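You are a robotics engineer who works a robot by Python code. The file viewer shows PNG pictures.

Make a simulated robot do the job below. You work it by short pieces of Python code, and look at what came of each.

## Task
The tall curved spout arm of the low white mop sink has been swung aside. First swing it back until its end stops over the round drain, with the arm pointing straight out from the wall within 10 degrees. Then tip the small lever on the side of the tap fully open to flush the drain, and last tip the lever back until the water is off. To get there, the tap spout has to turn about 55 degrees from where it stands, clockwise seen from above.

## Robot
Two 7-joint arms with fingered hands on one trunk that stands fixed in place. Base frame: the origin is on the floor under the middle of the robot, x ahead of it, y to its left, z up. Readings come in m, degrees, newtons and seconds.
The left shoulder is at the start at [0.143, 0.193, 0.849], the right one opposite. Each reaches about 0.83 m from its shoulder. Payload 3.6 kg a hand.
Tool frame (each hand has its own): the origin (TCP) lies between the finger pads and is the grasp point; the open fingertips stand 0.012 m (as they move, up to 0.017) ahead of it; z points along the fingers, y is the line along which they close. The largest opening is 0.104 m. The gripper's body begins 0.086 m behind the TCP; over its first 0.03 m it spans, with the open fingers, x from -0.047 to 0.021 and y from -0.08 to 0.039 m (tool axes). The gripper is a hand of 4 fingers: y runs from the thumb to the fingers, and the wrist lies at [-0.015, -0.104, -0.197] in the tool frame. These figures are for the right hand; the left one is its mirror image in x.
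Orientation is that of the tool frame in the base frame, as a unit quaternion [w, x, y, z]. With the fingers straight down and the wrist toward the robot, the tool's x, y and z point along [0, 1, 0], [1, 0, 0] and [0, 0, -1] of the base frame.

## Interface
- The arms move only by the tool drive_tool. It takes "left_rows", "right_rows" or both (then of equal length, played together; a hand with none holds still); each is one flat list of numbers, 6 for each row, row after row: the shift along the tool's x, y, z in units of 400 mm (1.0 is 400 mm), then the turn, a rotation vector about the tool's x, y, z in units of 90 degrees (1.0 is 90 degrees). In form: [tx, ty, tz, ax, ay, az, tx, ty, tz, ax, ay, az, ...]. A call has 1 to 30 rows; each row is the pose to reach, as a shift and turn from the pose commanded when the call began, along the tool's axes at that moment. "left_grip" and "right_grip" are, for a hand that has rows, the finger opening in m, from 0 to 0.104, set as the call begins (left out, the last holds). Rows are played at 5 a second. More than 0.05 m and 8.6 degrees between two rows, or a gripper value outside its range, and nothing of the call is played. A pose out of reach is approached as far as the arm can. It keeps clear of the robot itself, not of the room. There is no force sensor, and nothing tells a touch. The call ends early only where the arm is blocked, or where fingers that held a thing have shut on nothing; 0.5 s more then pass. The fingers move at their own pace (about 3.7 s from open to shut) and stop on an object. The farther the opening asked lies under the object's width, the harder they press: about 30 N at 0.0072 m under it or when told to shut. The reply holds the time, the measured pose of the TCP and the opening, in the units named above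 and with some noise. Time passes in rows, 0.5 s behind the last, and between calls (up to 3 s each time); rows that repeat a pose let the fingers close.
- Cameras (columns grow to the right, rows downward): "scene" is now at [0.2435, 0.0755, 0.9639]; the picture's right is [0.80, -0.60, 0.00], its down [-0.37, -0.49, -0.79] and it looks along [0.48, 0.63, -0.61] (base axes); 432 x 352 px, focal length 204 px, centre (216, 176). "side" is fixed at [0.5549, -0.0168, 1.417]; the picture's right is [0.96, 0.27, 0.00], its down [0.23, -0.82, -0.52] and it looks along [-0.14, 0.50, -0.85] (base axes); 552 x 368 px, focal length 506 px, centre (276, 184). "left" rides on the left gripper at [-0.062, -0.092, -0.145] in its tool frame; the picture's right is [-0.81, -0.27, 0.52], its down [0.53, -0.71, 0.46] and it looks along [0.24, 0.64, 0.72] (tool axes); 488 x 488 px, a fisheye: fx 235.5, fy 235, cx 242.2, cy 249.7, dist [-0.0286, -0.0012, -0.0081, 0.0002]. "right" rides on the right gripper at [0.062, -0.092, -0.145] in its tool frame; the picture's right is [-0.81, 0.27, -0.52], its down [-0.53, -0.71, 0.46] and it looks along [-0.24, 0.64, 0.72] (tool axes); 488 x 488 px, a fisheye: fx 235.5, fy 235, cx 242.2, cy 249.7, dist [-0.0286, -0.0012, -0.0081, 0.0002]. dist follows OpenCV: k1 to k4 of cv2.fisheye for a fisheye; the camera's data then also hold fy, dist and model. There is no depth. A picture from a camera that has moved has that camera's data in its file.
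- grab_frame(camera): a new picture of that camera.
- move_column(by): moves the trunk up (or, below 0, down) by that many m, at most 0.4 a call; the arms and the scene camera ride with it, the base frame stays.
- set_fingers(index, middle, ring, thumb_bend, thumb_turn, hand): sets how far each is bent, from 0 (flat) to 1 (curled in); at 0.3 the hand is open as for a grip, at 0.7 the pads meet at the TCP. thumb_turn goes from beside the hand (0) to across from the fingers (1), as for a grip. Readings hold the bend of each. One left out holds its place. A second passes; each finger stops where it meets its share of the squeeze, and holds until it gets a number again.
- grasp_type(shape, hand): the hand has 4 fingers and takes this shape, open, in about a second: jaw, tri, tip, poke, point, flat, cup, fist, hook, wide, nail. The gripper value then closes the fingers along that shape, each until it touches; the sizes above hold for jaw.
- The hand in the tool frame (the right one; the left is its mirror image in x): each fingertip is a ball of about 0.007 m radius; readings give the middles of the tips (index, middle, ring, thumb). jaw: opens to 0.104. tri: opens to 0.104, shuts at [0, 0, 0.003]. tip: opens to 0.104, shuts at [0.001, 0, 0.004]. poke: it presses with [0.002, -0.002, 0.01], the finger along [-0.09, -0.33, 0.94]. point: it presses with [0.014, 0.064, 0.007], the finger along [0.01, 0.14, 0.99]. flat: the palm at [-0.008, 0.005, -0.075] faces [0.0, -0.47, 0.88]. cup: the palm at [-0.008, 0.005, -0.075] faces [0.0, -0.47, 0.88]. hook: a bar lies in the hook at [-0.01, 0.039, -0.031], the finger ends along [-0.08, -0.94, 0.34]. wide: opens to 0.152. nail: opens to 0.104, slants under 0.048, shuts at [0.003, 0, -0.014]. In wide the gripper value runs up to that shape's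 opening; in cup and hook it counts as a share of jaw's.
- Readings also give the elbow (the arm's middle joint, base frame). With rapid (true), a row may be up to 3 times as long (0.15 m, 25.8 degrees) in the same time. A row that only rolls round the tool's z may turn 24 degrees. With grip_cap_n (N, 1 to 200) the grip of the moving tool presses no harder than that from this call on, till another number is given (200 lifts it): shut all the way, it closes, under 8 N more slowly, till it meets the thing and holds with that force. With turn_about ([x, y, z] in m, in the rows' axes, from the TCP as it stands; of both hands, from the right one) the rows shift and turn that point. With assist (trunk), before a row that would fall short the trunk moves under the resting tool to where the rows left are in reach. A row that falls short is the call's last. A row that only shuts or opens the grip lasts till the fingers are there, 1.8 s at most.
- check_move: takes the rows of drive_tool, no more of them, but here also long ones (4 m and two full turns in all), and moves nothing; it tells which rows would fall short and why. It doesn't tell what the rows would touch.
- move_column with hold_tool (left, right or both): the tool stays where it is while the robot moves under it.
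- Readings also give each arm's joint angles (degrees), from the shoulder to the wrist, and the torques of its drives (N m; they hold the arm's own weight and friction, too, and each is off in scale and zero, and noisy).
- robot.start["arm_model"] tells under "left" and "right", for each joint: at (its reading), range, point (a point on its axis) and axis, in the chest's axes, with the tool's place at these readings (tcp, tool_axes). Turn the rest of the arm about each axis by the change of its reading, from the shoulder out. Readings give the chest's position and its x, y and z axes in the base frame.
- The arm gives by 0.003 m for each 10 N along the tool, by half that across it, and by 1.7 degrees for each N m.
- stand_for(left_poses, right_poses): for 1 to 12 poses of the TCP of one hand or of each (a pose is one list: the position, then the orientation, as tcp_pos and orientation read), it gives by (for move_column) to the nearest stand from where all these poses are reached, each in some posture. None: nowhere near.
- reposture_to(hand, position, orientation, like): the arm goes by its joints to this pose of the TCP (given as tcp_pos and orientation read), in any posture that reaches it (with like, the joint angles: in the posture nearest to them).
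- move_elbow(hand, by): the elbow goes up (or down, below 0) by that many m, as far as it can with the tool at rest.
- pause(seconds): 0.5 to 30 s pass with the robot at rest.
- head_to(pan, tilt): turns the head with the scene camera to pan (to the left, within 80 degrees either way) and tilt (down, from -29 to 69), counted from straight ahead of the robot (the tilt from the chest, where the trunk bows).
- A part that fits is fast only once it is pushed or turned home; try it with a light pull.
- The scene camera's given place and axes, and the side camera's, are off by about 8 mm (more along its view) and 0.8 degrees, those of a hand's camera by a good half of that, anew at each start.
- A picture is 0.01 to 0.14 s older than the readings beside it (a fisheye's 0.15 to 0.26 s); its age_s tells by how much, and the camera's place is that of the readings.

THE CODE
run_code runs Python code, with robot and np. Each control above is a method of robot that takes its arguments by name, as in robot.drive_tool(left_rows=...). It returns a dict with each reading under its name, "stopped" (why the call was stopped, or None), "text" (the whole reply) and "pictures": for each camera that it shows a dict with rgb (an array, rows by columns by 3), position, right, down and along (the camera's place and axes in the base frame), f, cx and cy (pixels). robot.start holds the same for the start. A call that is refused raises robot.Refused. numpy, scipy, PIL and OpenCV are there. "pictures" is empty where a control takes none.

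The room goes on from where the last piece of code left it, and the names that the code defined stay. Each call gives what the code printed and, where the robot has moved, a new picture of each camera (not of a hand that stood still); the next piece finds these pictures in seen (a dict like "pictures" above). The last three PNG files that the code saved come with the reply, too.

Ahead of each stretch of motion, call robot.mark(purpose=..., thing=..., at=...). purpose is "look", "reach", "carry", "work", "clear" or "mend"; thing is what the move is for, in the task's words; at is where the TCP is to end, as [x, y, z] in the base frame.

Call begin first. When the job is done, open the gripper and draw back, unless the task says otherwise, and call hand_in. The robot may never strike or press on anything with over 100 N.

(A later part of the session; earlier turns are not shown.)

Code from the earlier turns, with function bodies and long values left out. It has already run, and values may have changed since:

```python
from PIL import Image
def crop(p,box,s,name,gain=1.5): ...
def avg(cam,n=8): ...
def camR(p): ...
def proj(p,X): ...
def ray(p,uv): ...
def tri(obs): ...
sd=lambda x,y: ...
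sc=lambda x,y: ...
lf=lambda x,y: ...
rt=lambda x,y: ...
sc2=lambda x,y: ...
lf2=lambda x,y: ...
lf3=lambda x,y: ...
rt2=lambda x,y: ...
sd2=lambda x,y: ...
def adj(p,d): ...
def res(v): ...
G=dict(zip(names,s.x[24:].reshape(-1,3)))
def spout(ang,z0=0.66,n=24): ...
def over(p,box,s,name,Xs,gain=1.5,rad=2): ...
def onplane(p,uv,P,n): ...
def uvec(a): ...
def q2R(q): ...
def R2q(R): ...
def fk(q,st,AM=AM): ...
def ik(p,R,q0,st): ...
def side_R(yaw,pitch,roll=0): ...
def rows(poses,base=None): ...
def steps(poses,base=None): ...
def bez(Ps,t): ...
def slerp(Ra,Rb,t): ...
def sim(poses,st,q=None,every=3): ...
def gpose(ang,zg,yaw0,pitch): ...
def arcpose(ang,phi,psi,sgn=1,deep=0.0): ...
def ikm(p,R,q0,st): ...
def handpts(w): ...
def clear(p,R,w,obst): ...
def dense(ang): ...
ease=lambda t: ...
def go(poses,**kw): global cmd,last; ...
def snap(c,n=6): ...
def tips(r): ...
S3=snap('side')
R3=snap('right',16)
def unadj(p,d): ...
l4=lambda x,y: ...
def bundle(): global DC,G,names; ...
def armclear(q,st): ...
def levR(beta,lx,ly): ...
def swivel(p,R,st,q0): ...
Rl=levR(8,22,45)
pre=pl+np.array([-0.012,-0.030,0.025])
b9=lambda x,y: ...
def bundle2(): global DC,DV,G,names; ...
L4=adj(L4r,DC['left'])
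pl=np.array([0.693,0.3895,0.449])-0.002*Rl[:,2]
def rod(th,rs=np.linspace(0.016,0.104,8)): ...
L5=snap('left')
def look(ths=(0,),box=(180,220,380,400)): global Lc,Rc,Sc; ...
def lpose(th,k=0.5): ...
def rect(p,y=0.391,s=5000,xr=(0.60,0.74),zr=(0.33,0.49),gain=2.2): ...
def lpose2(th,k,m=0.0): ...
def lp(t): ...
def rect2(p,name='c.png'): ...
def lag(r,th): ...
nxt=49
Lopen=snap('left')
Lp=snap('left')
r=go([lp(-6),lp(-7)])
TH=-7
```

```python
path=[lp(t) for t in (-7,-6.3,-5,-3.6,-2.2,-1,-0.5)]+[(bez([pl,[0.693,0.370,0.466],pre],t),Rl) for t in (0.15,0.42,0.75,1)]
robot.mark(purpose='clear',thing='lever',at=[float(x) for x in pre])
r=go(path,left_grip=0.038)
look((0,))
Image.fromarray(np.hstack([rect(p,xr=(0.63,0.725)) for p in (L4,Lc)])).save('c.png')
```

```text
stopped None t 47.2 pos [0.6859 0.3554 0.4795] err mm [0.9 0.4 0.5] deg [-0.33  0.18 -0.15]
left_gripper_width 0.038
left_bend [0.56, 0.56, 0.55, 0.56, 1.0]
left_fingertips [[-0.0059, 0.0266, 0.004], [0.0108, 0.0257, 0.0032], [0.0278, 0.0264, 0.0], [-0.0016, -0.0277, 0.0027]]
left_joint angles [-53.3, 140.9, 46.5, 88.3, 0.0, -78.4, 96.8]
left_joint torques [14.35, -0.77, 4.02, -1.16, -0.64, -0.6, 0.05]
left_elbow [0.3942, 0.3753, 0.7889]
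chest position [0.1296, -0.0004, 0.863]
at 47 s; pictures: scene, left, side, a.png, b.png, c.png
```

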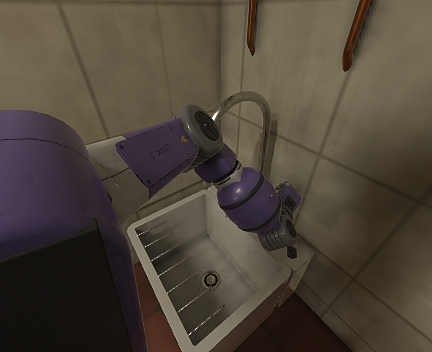

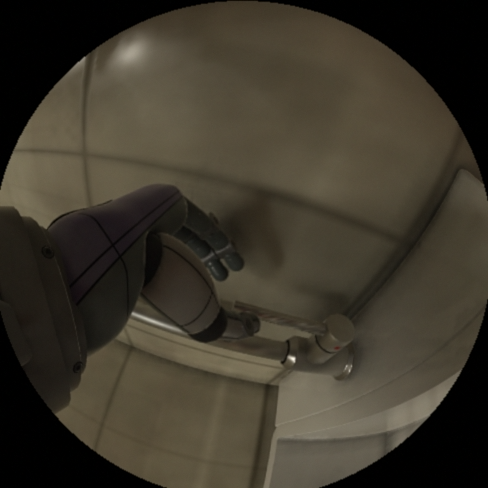

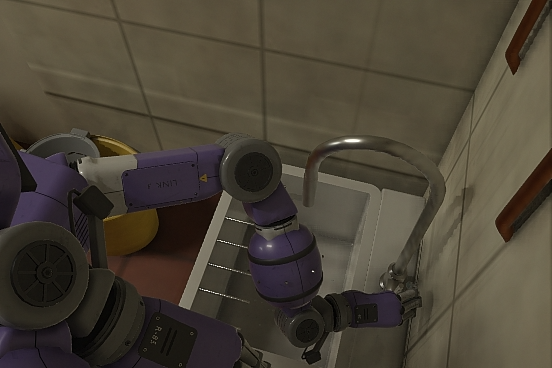

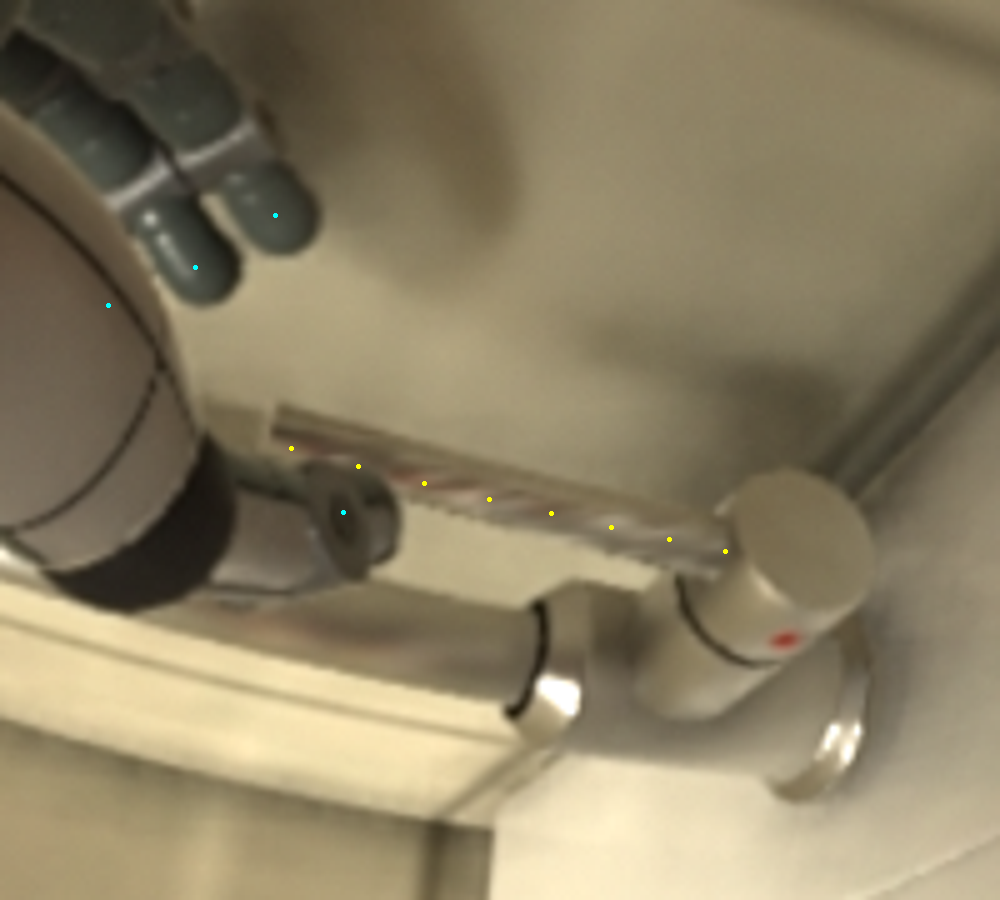

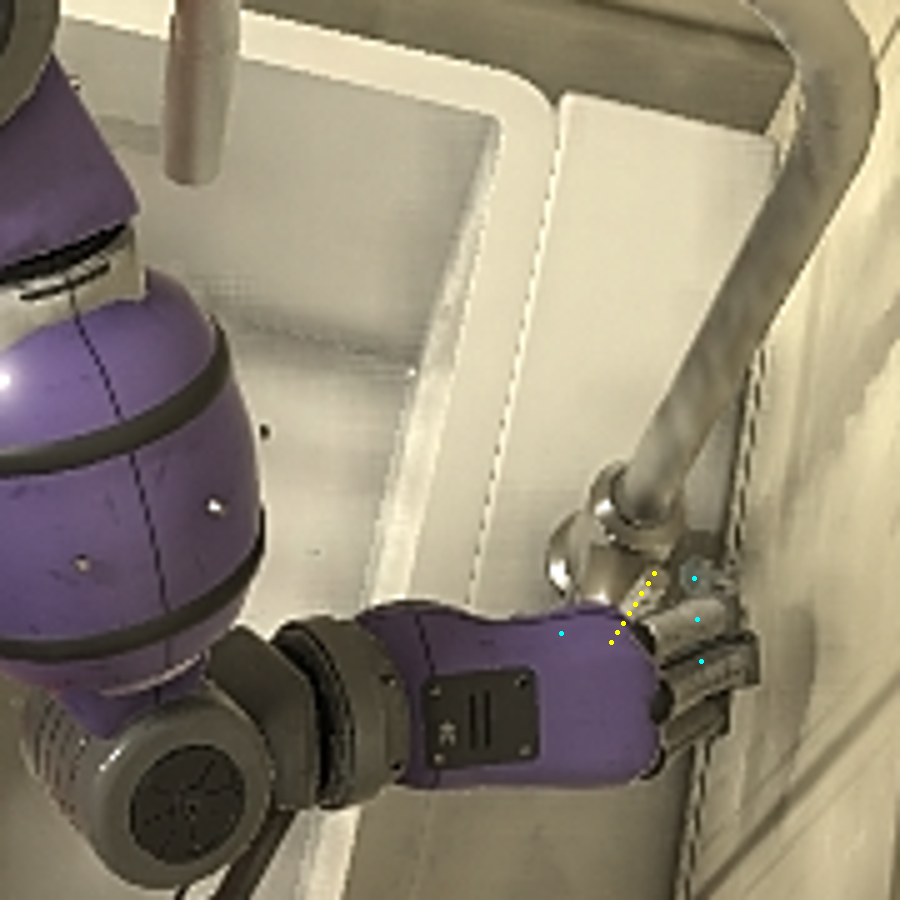

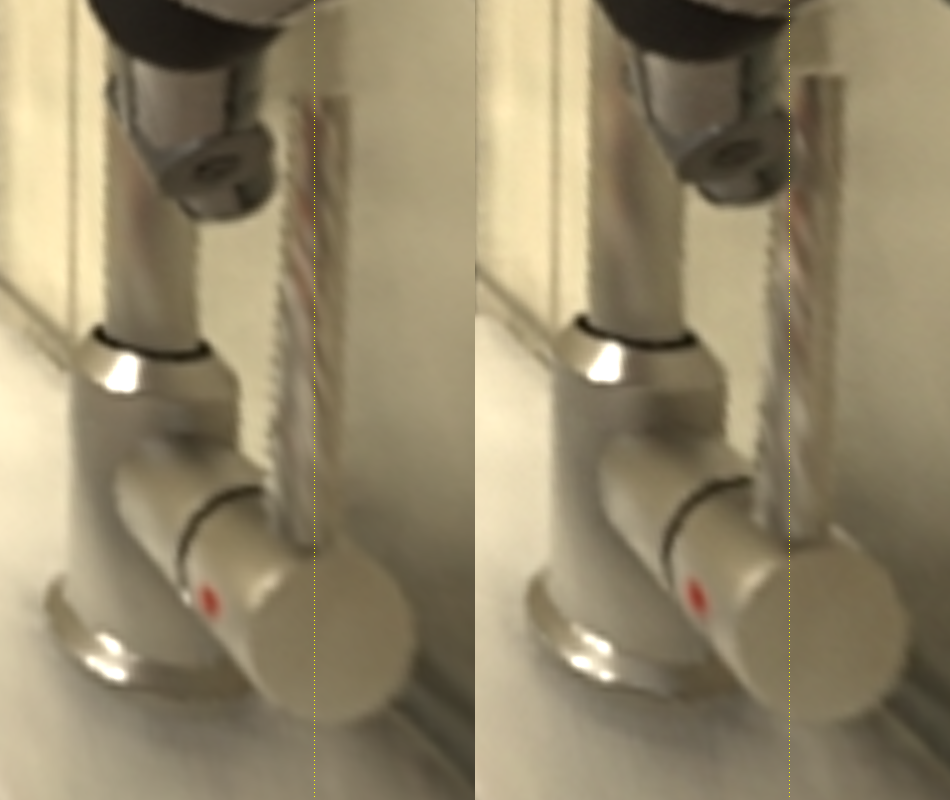

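```python
end=np.array([0.60,0.29,0.565])
path=[(pre+(end-pre)*t,Rl) for t in (0.1,0.28,0.5,0.72,0.9,1)]
print(robot.check_move(left_rows=rows(path))['text'].split('\n')[0])
q=np.array(last['left_joint angles'])
ok=True
for p,R in path:
    q,e=ik(p,R,q,last); ok&=armclear(q,last)>0.04 and e<1
print(ok)
if ok:
    robot.mark(purpose='clear',thing='lever',at=[float(x) for x in end])
    r=go(path,left_grip=0.104)
Sf=snap('side',12); Rf=snap('right',12); Cf=snap('scene',12)
crop(Sf,(260,120,460,330),5,'a.png',1.8)
crop(Rf,(0,100,160,330),5,'b.png',1.8)
both=np.hstack([S3['rgb'][255:315,370:420],Sf['rgb'][255:315,370:420],R3['rgb'][190:250,70:120],Rf['rgb'][190:250,70:120]])
crop({'rgb':both},(0,0,200,60),8,'c.png',1.8)
```

```text
every row is in reach
True
stopped None t 48.8 pos [0.5998 0.2886 0.5638] err mm [-0.2 -1.4 -1.2] deg [-0.33  0.18 -0.15]
left_gripper_width 0.0969
left_bend [0.31, 0.3, 0.3, 0.35, 0.97]
left_fingertips [[-0.0054, 0.0571, 0.0032], [0.0111, 0.0586, 0.0038], [0.0276, 0.0591, 0.0], [0.0005, -0.0586, 0.0008]]
left_joint angles [-43.3, 137.0, 46.9, 119.8, 4.5, -102.1, 91.8]
left_joint torques [12.58, 0.56, 4.81, 1.25, -0.72, -0.66, 0.08]
left_elbow [0.3867, 0.3898, 0.8327]
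chest position [0.1292, -0.0005, 0.8632]
at 54 s; pictures: scene, left, side, a.png, b.png, c.png
```

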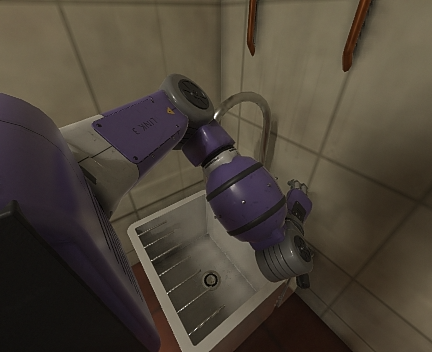

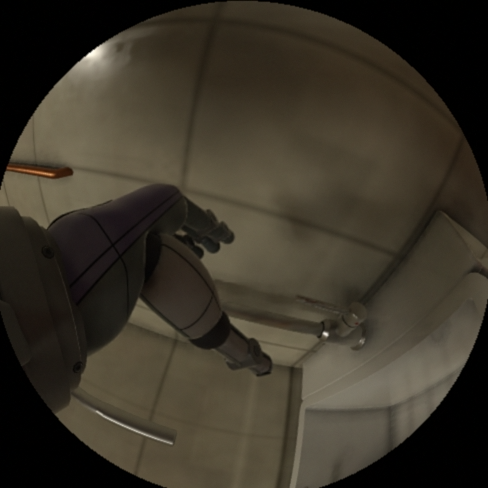

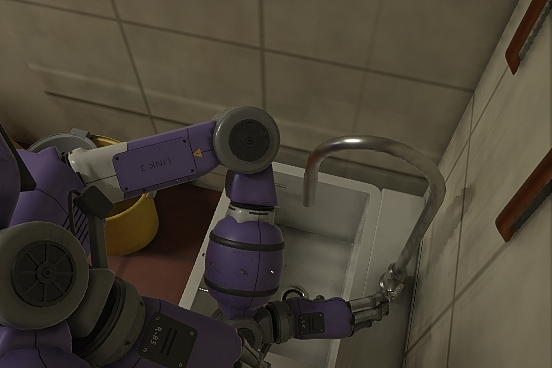

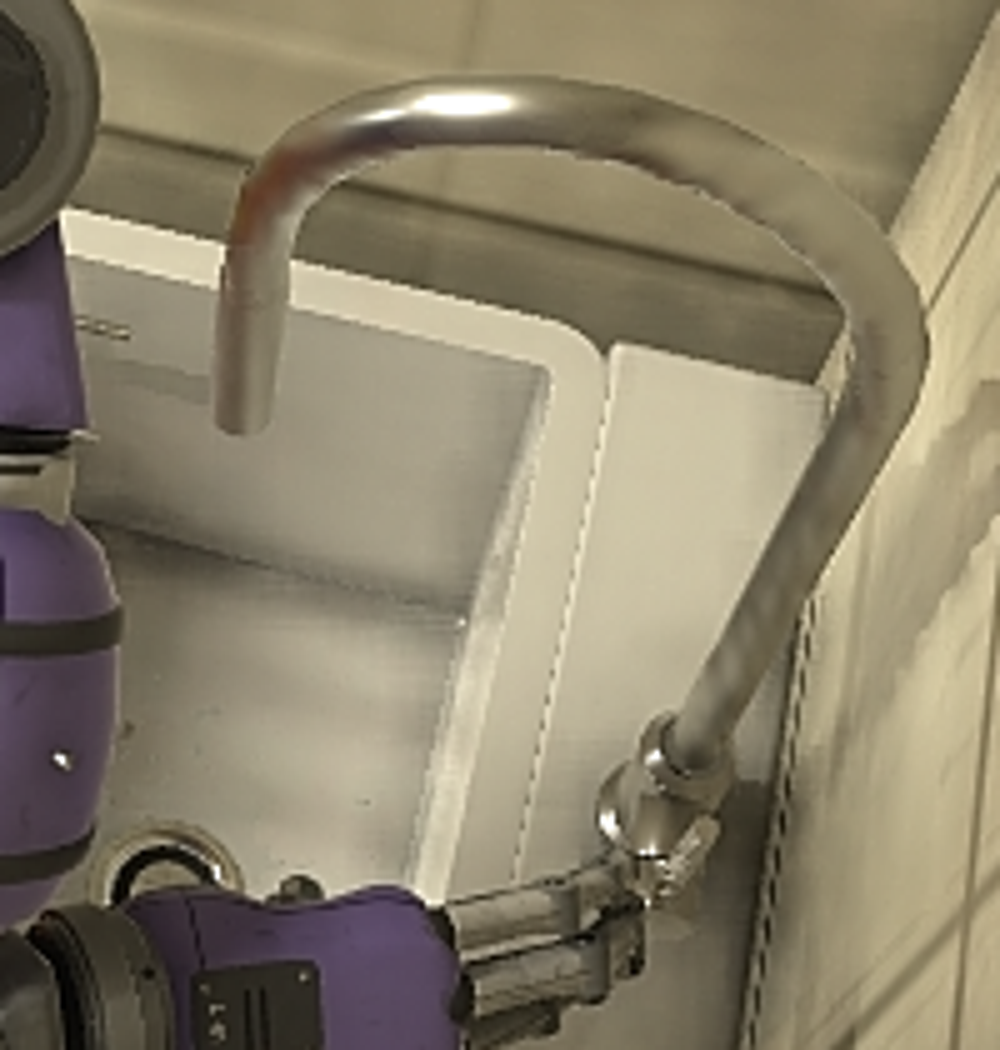

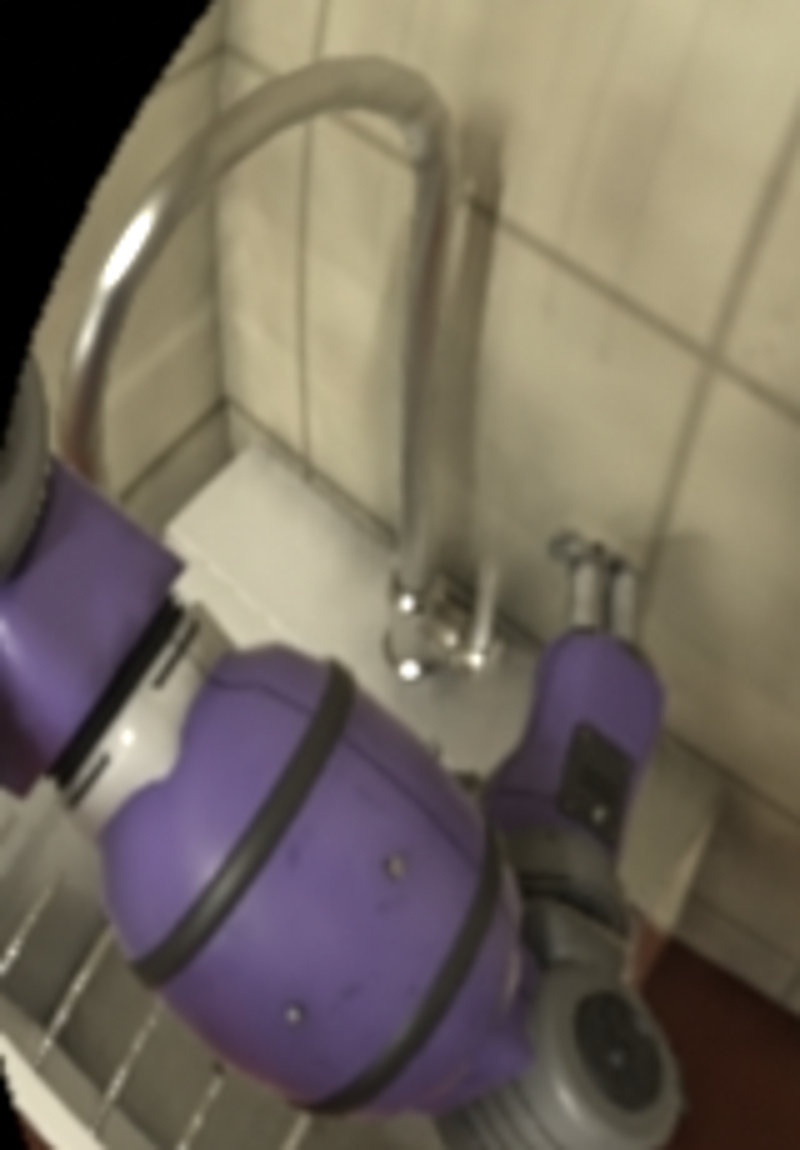

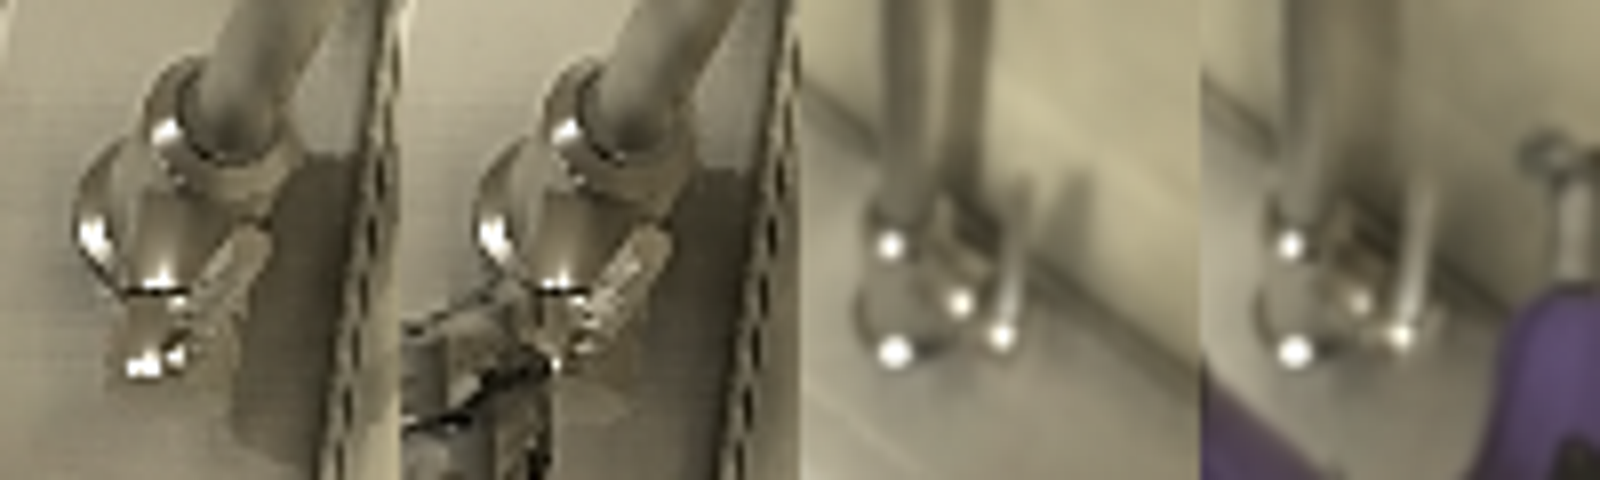

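```python
Lf=snap('left')
E,e=tri([(Sf,np.array((260+243/5,120+415/5))),(Lf,np.array((174,437.)))]); ax=(G['base']+G['collar'])/2
print(E.round(3),e,'angle',np.degrees(np.arctan2(-(E-ax)[1],-(E-ax)[0])).round(1),'to drain',(E-G['drain'])[:2].round(3))
```

```text
[0.483 0.454 0.587] [array([-0.7, -0.2]), array([ 0.4, -0.9])] angle -0.3 to drain [ 0.012 -0.002]
at 57 s; pictures: none, as the robot has not moved
```

Request:
hand_in()

```text
Handed in.
```

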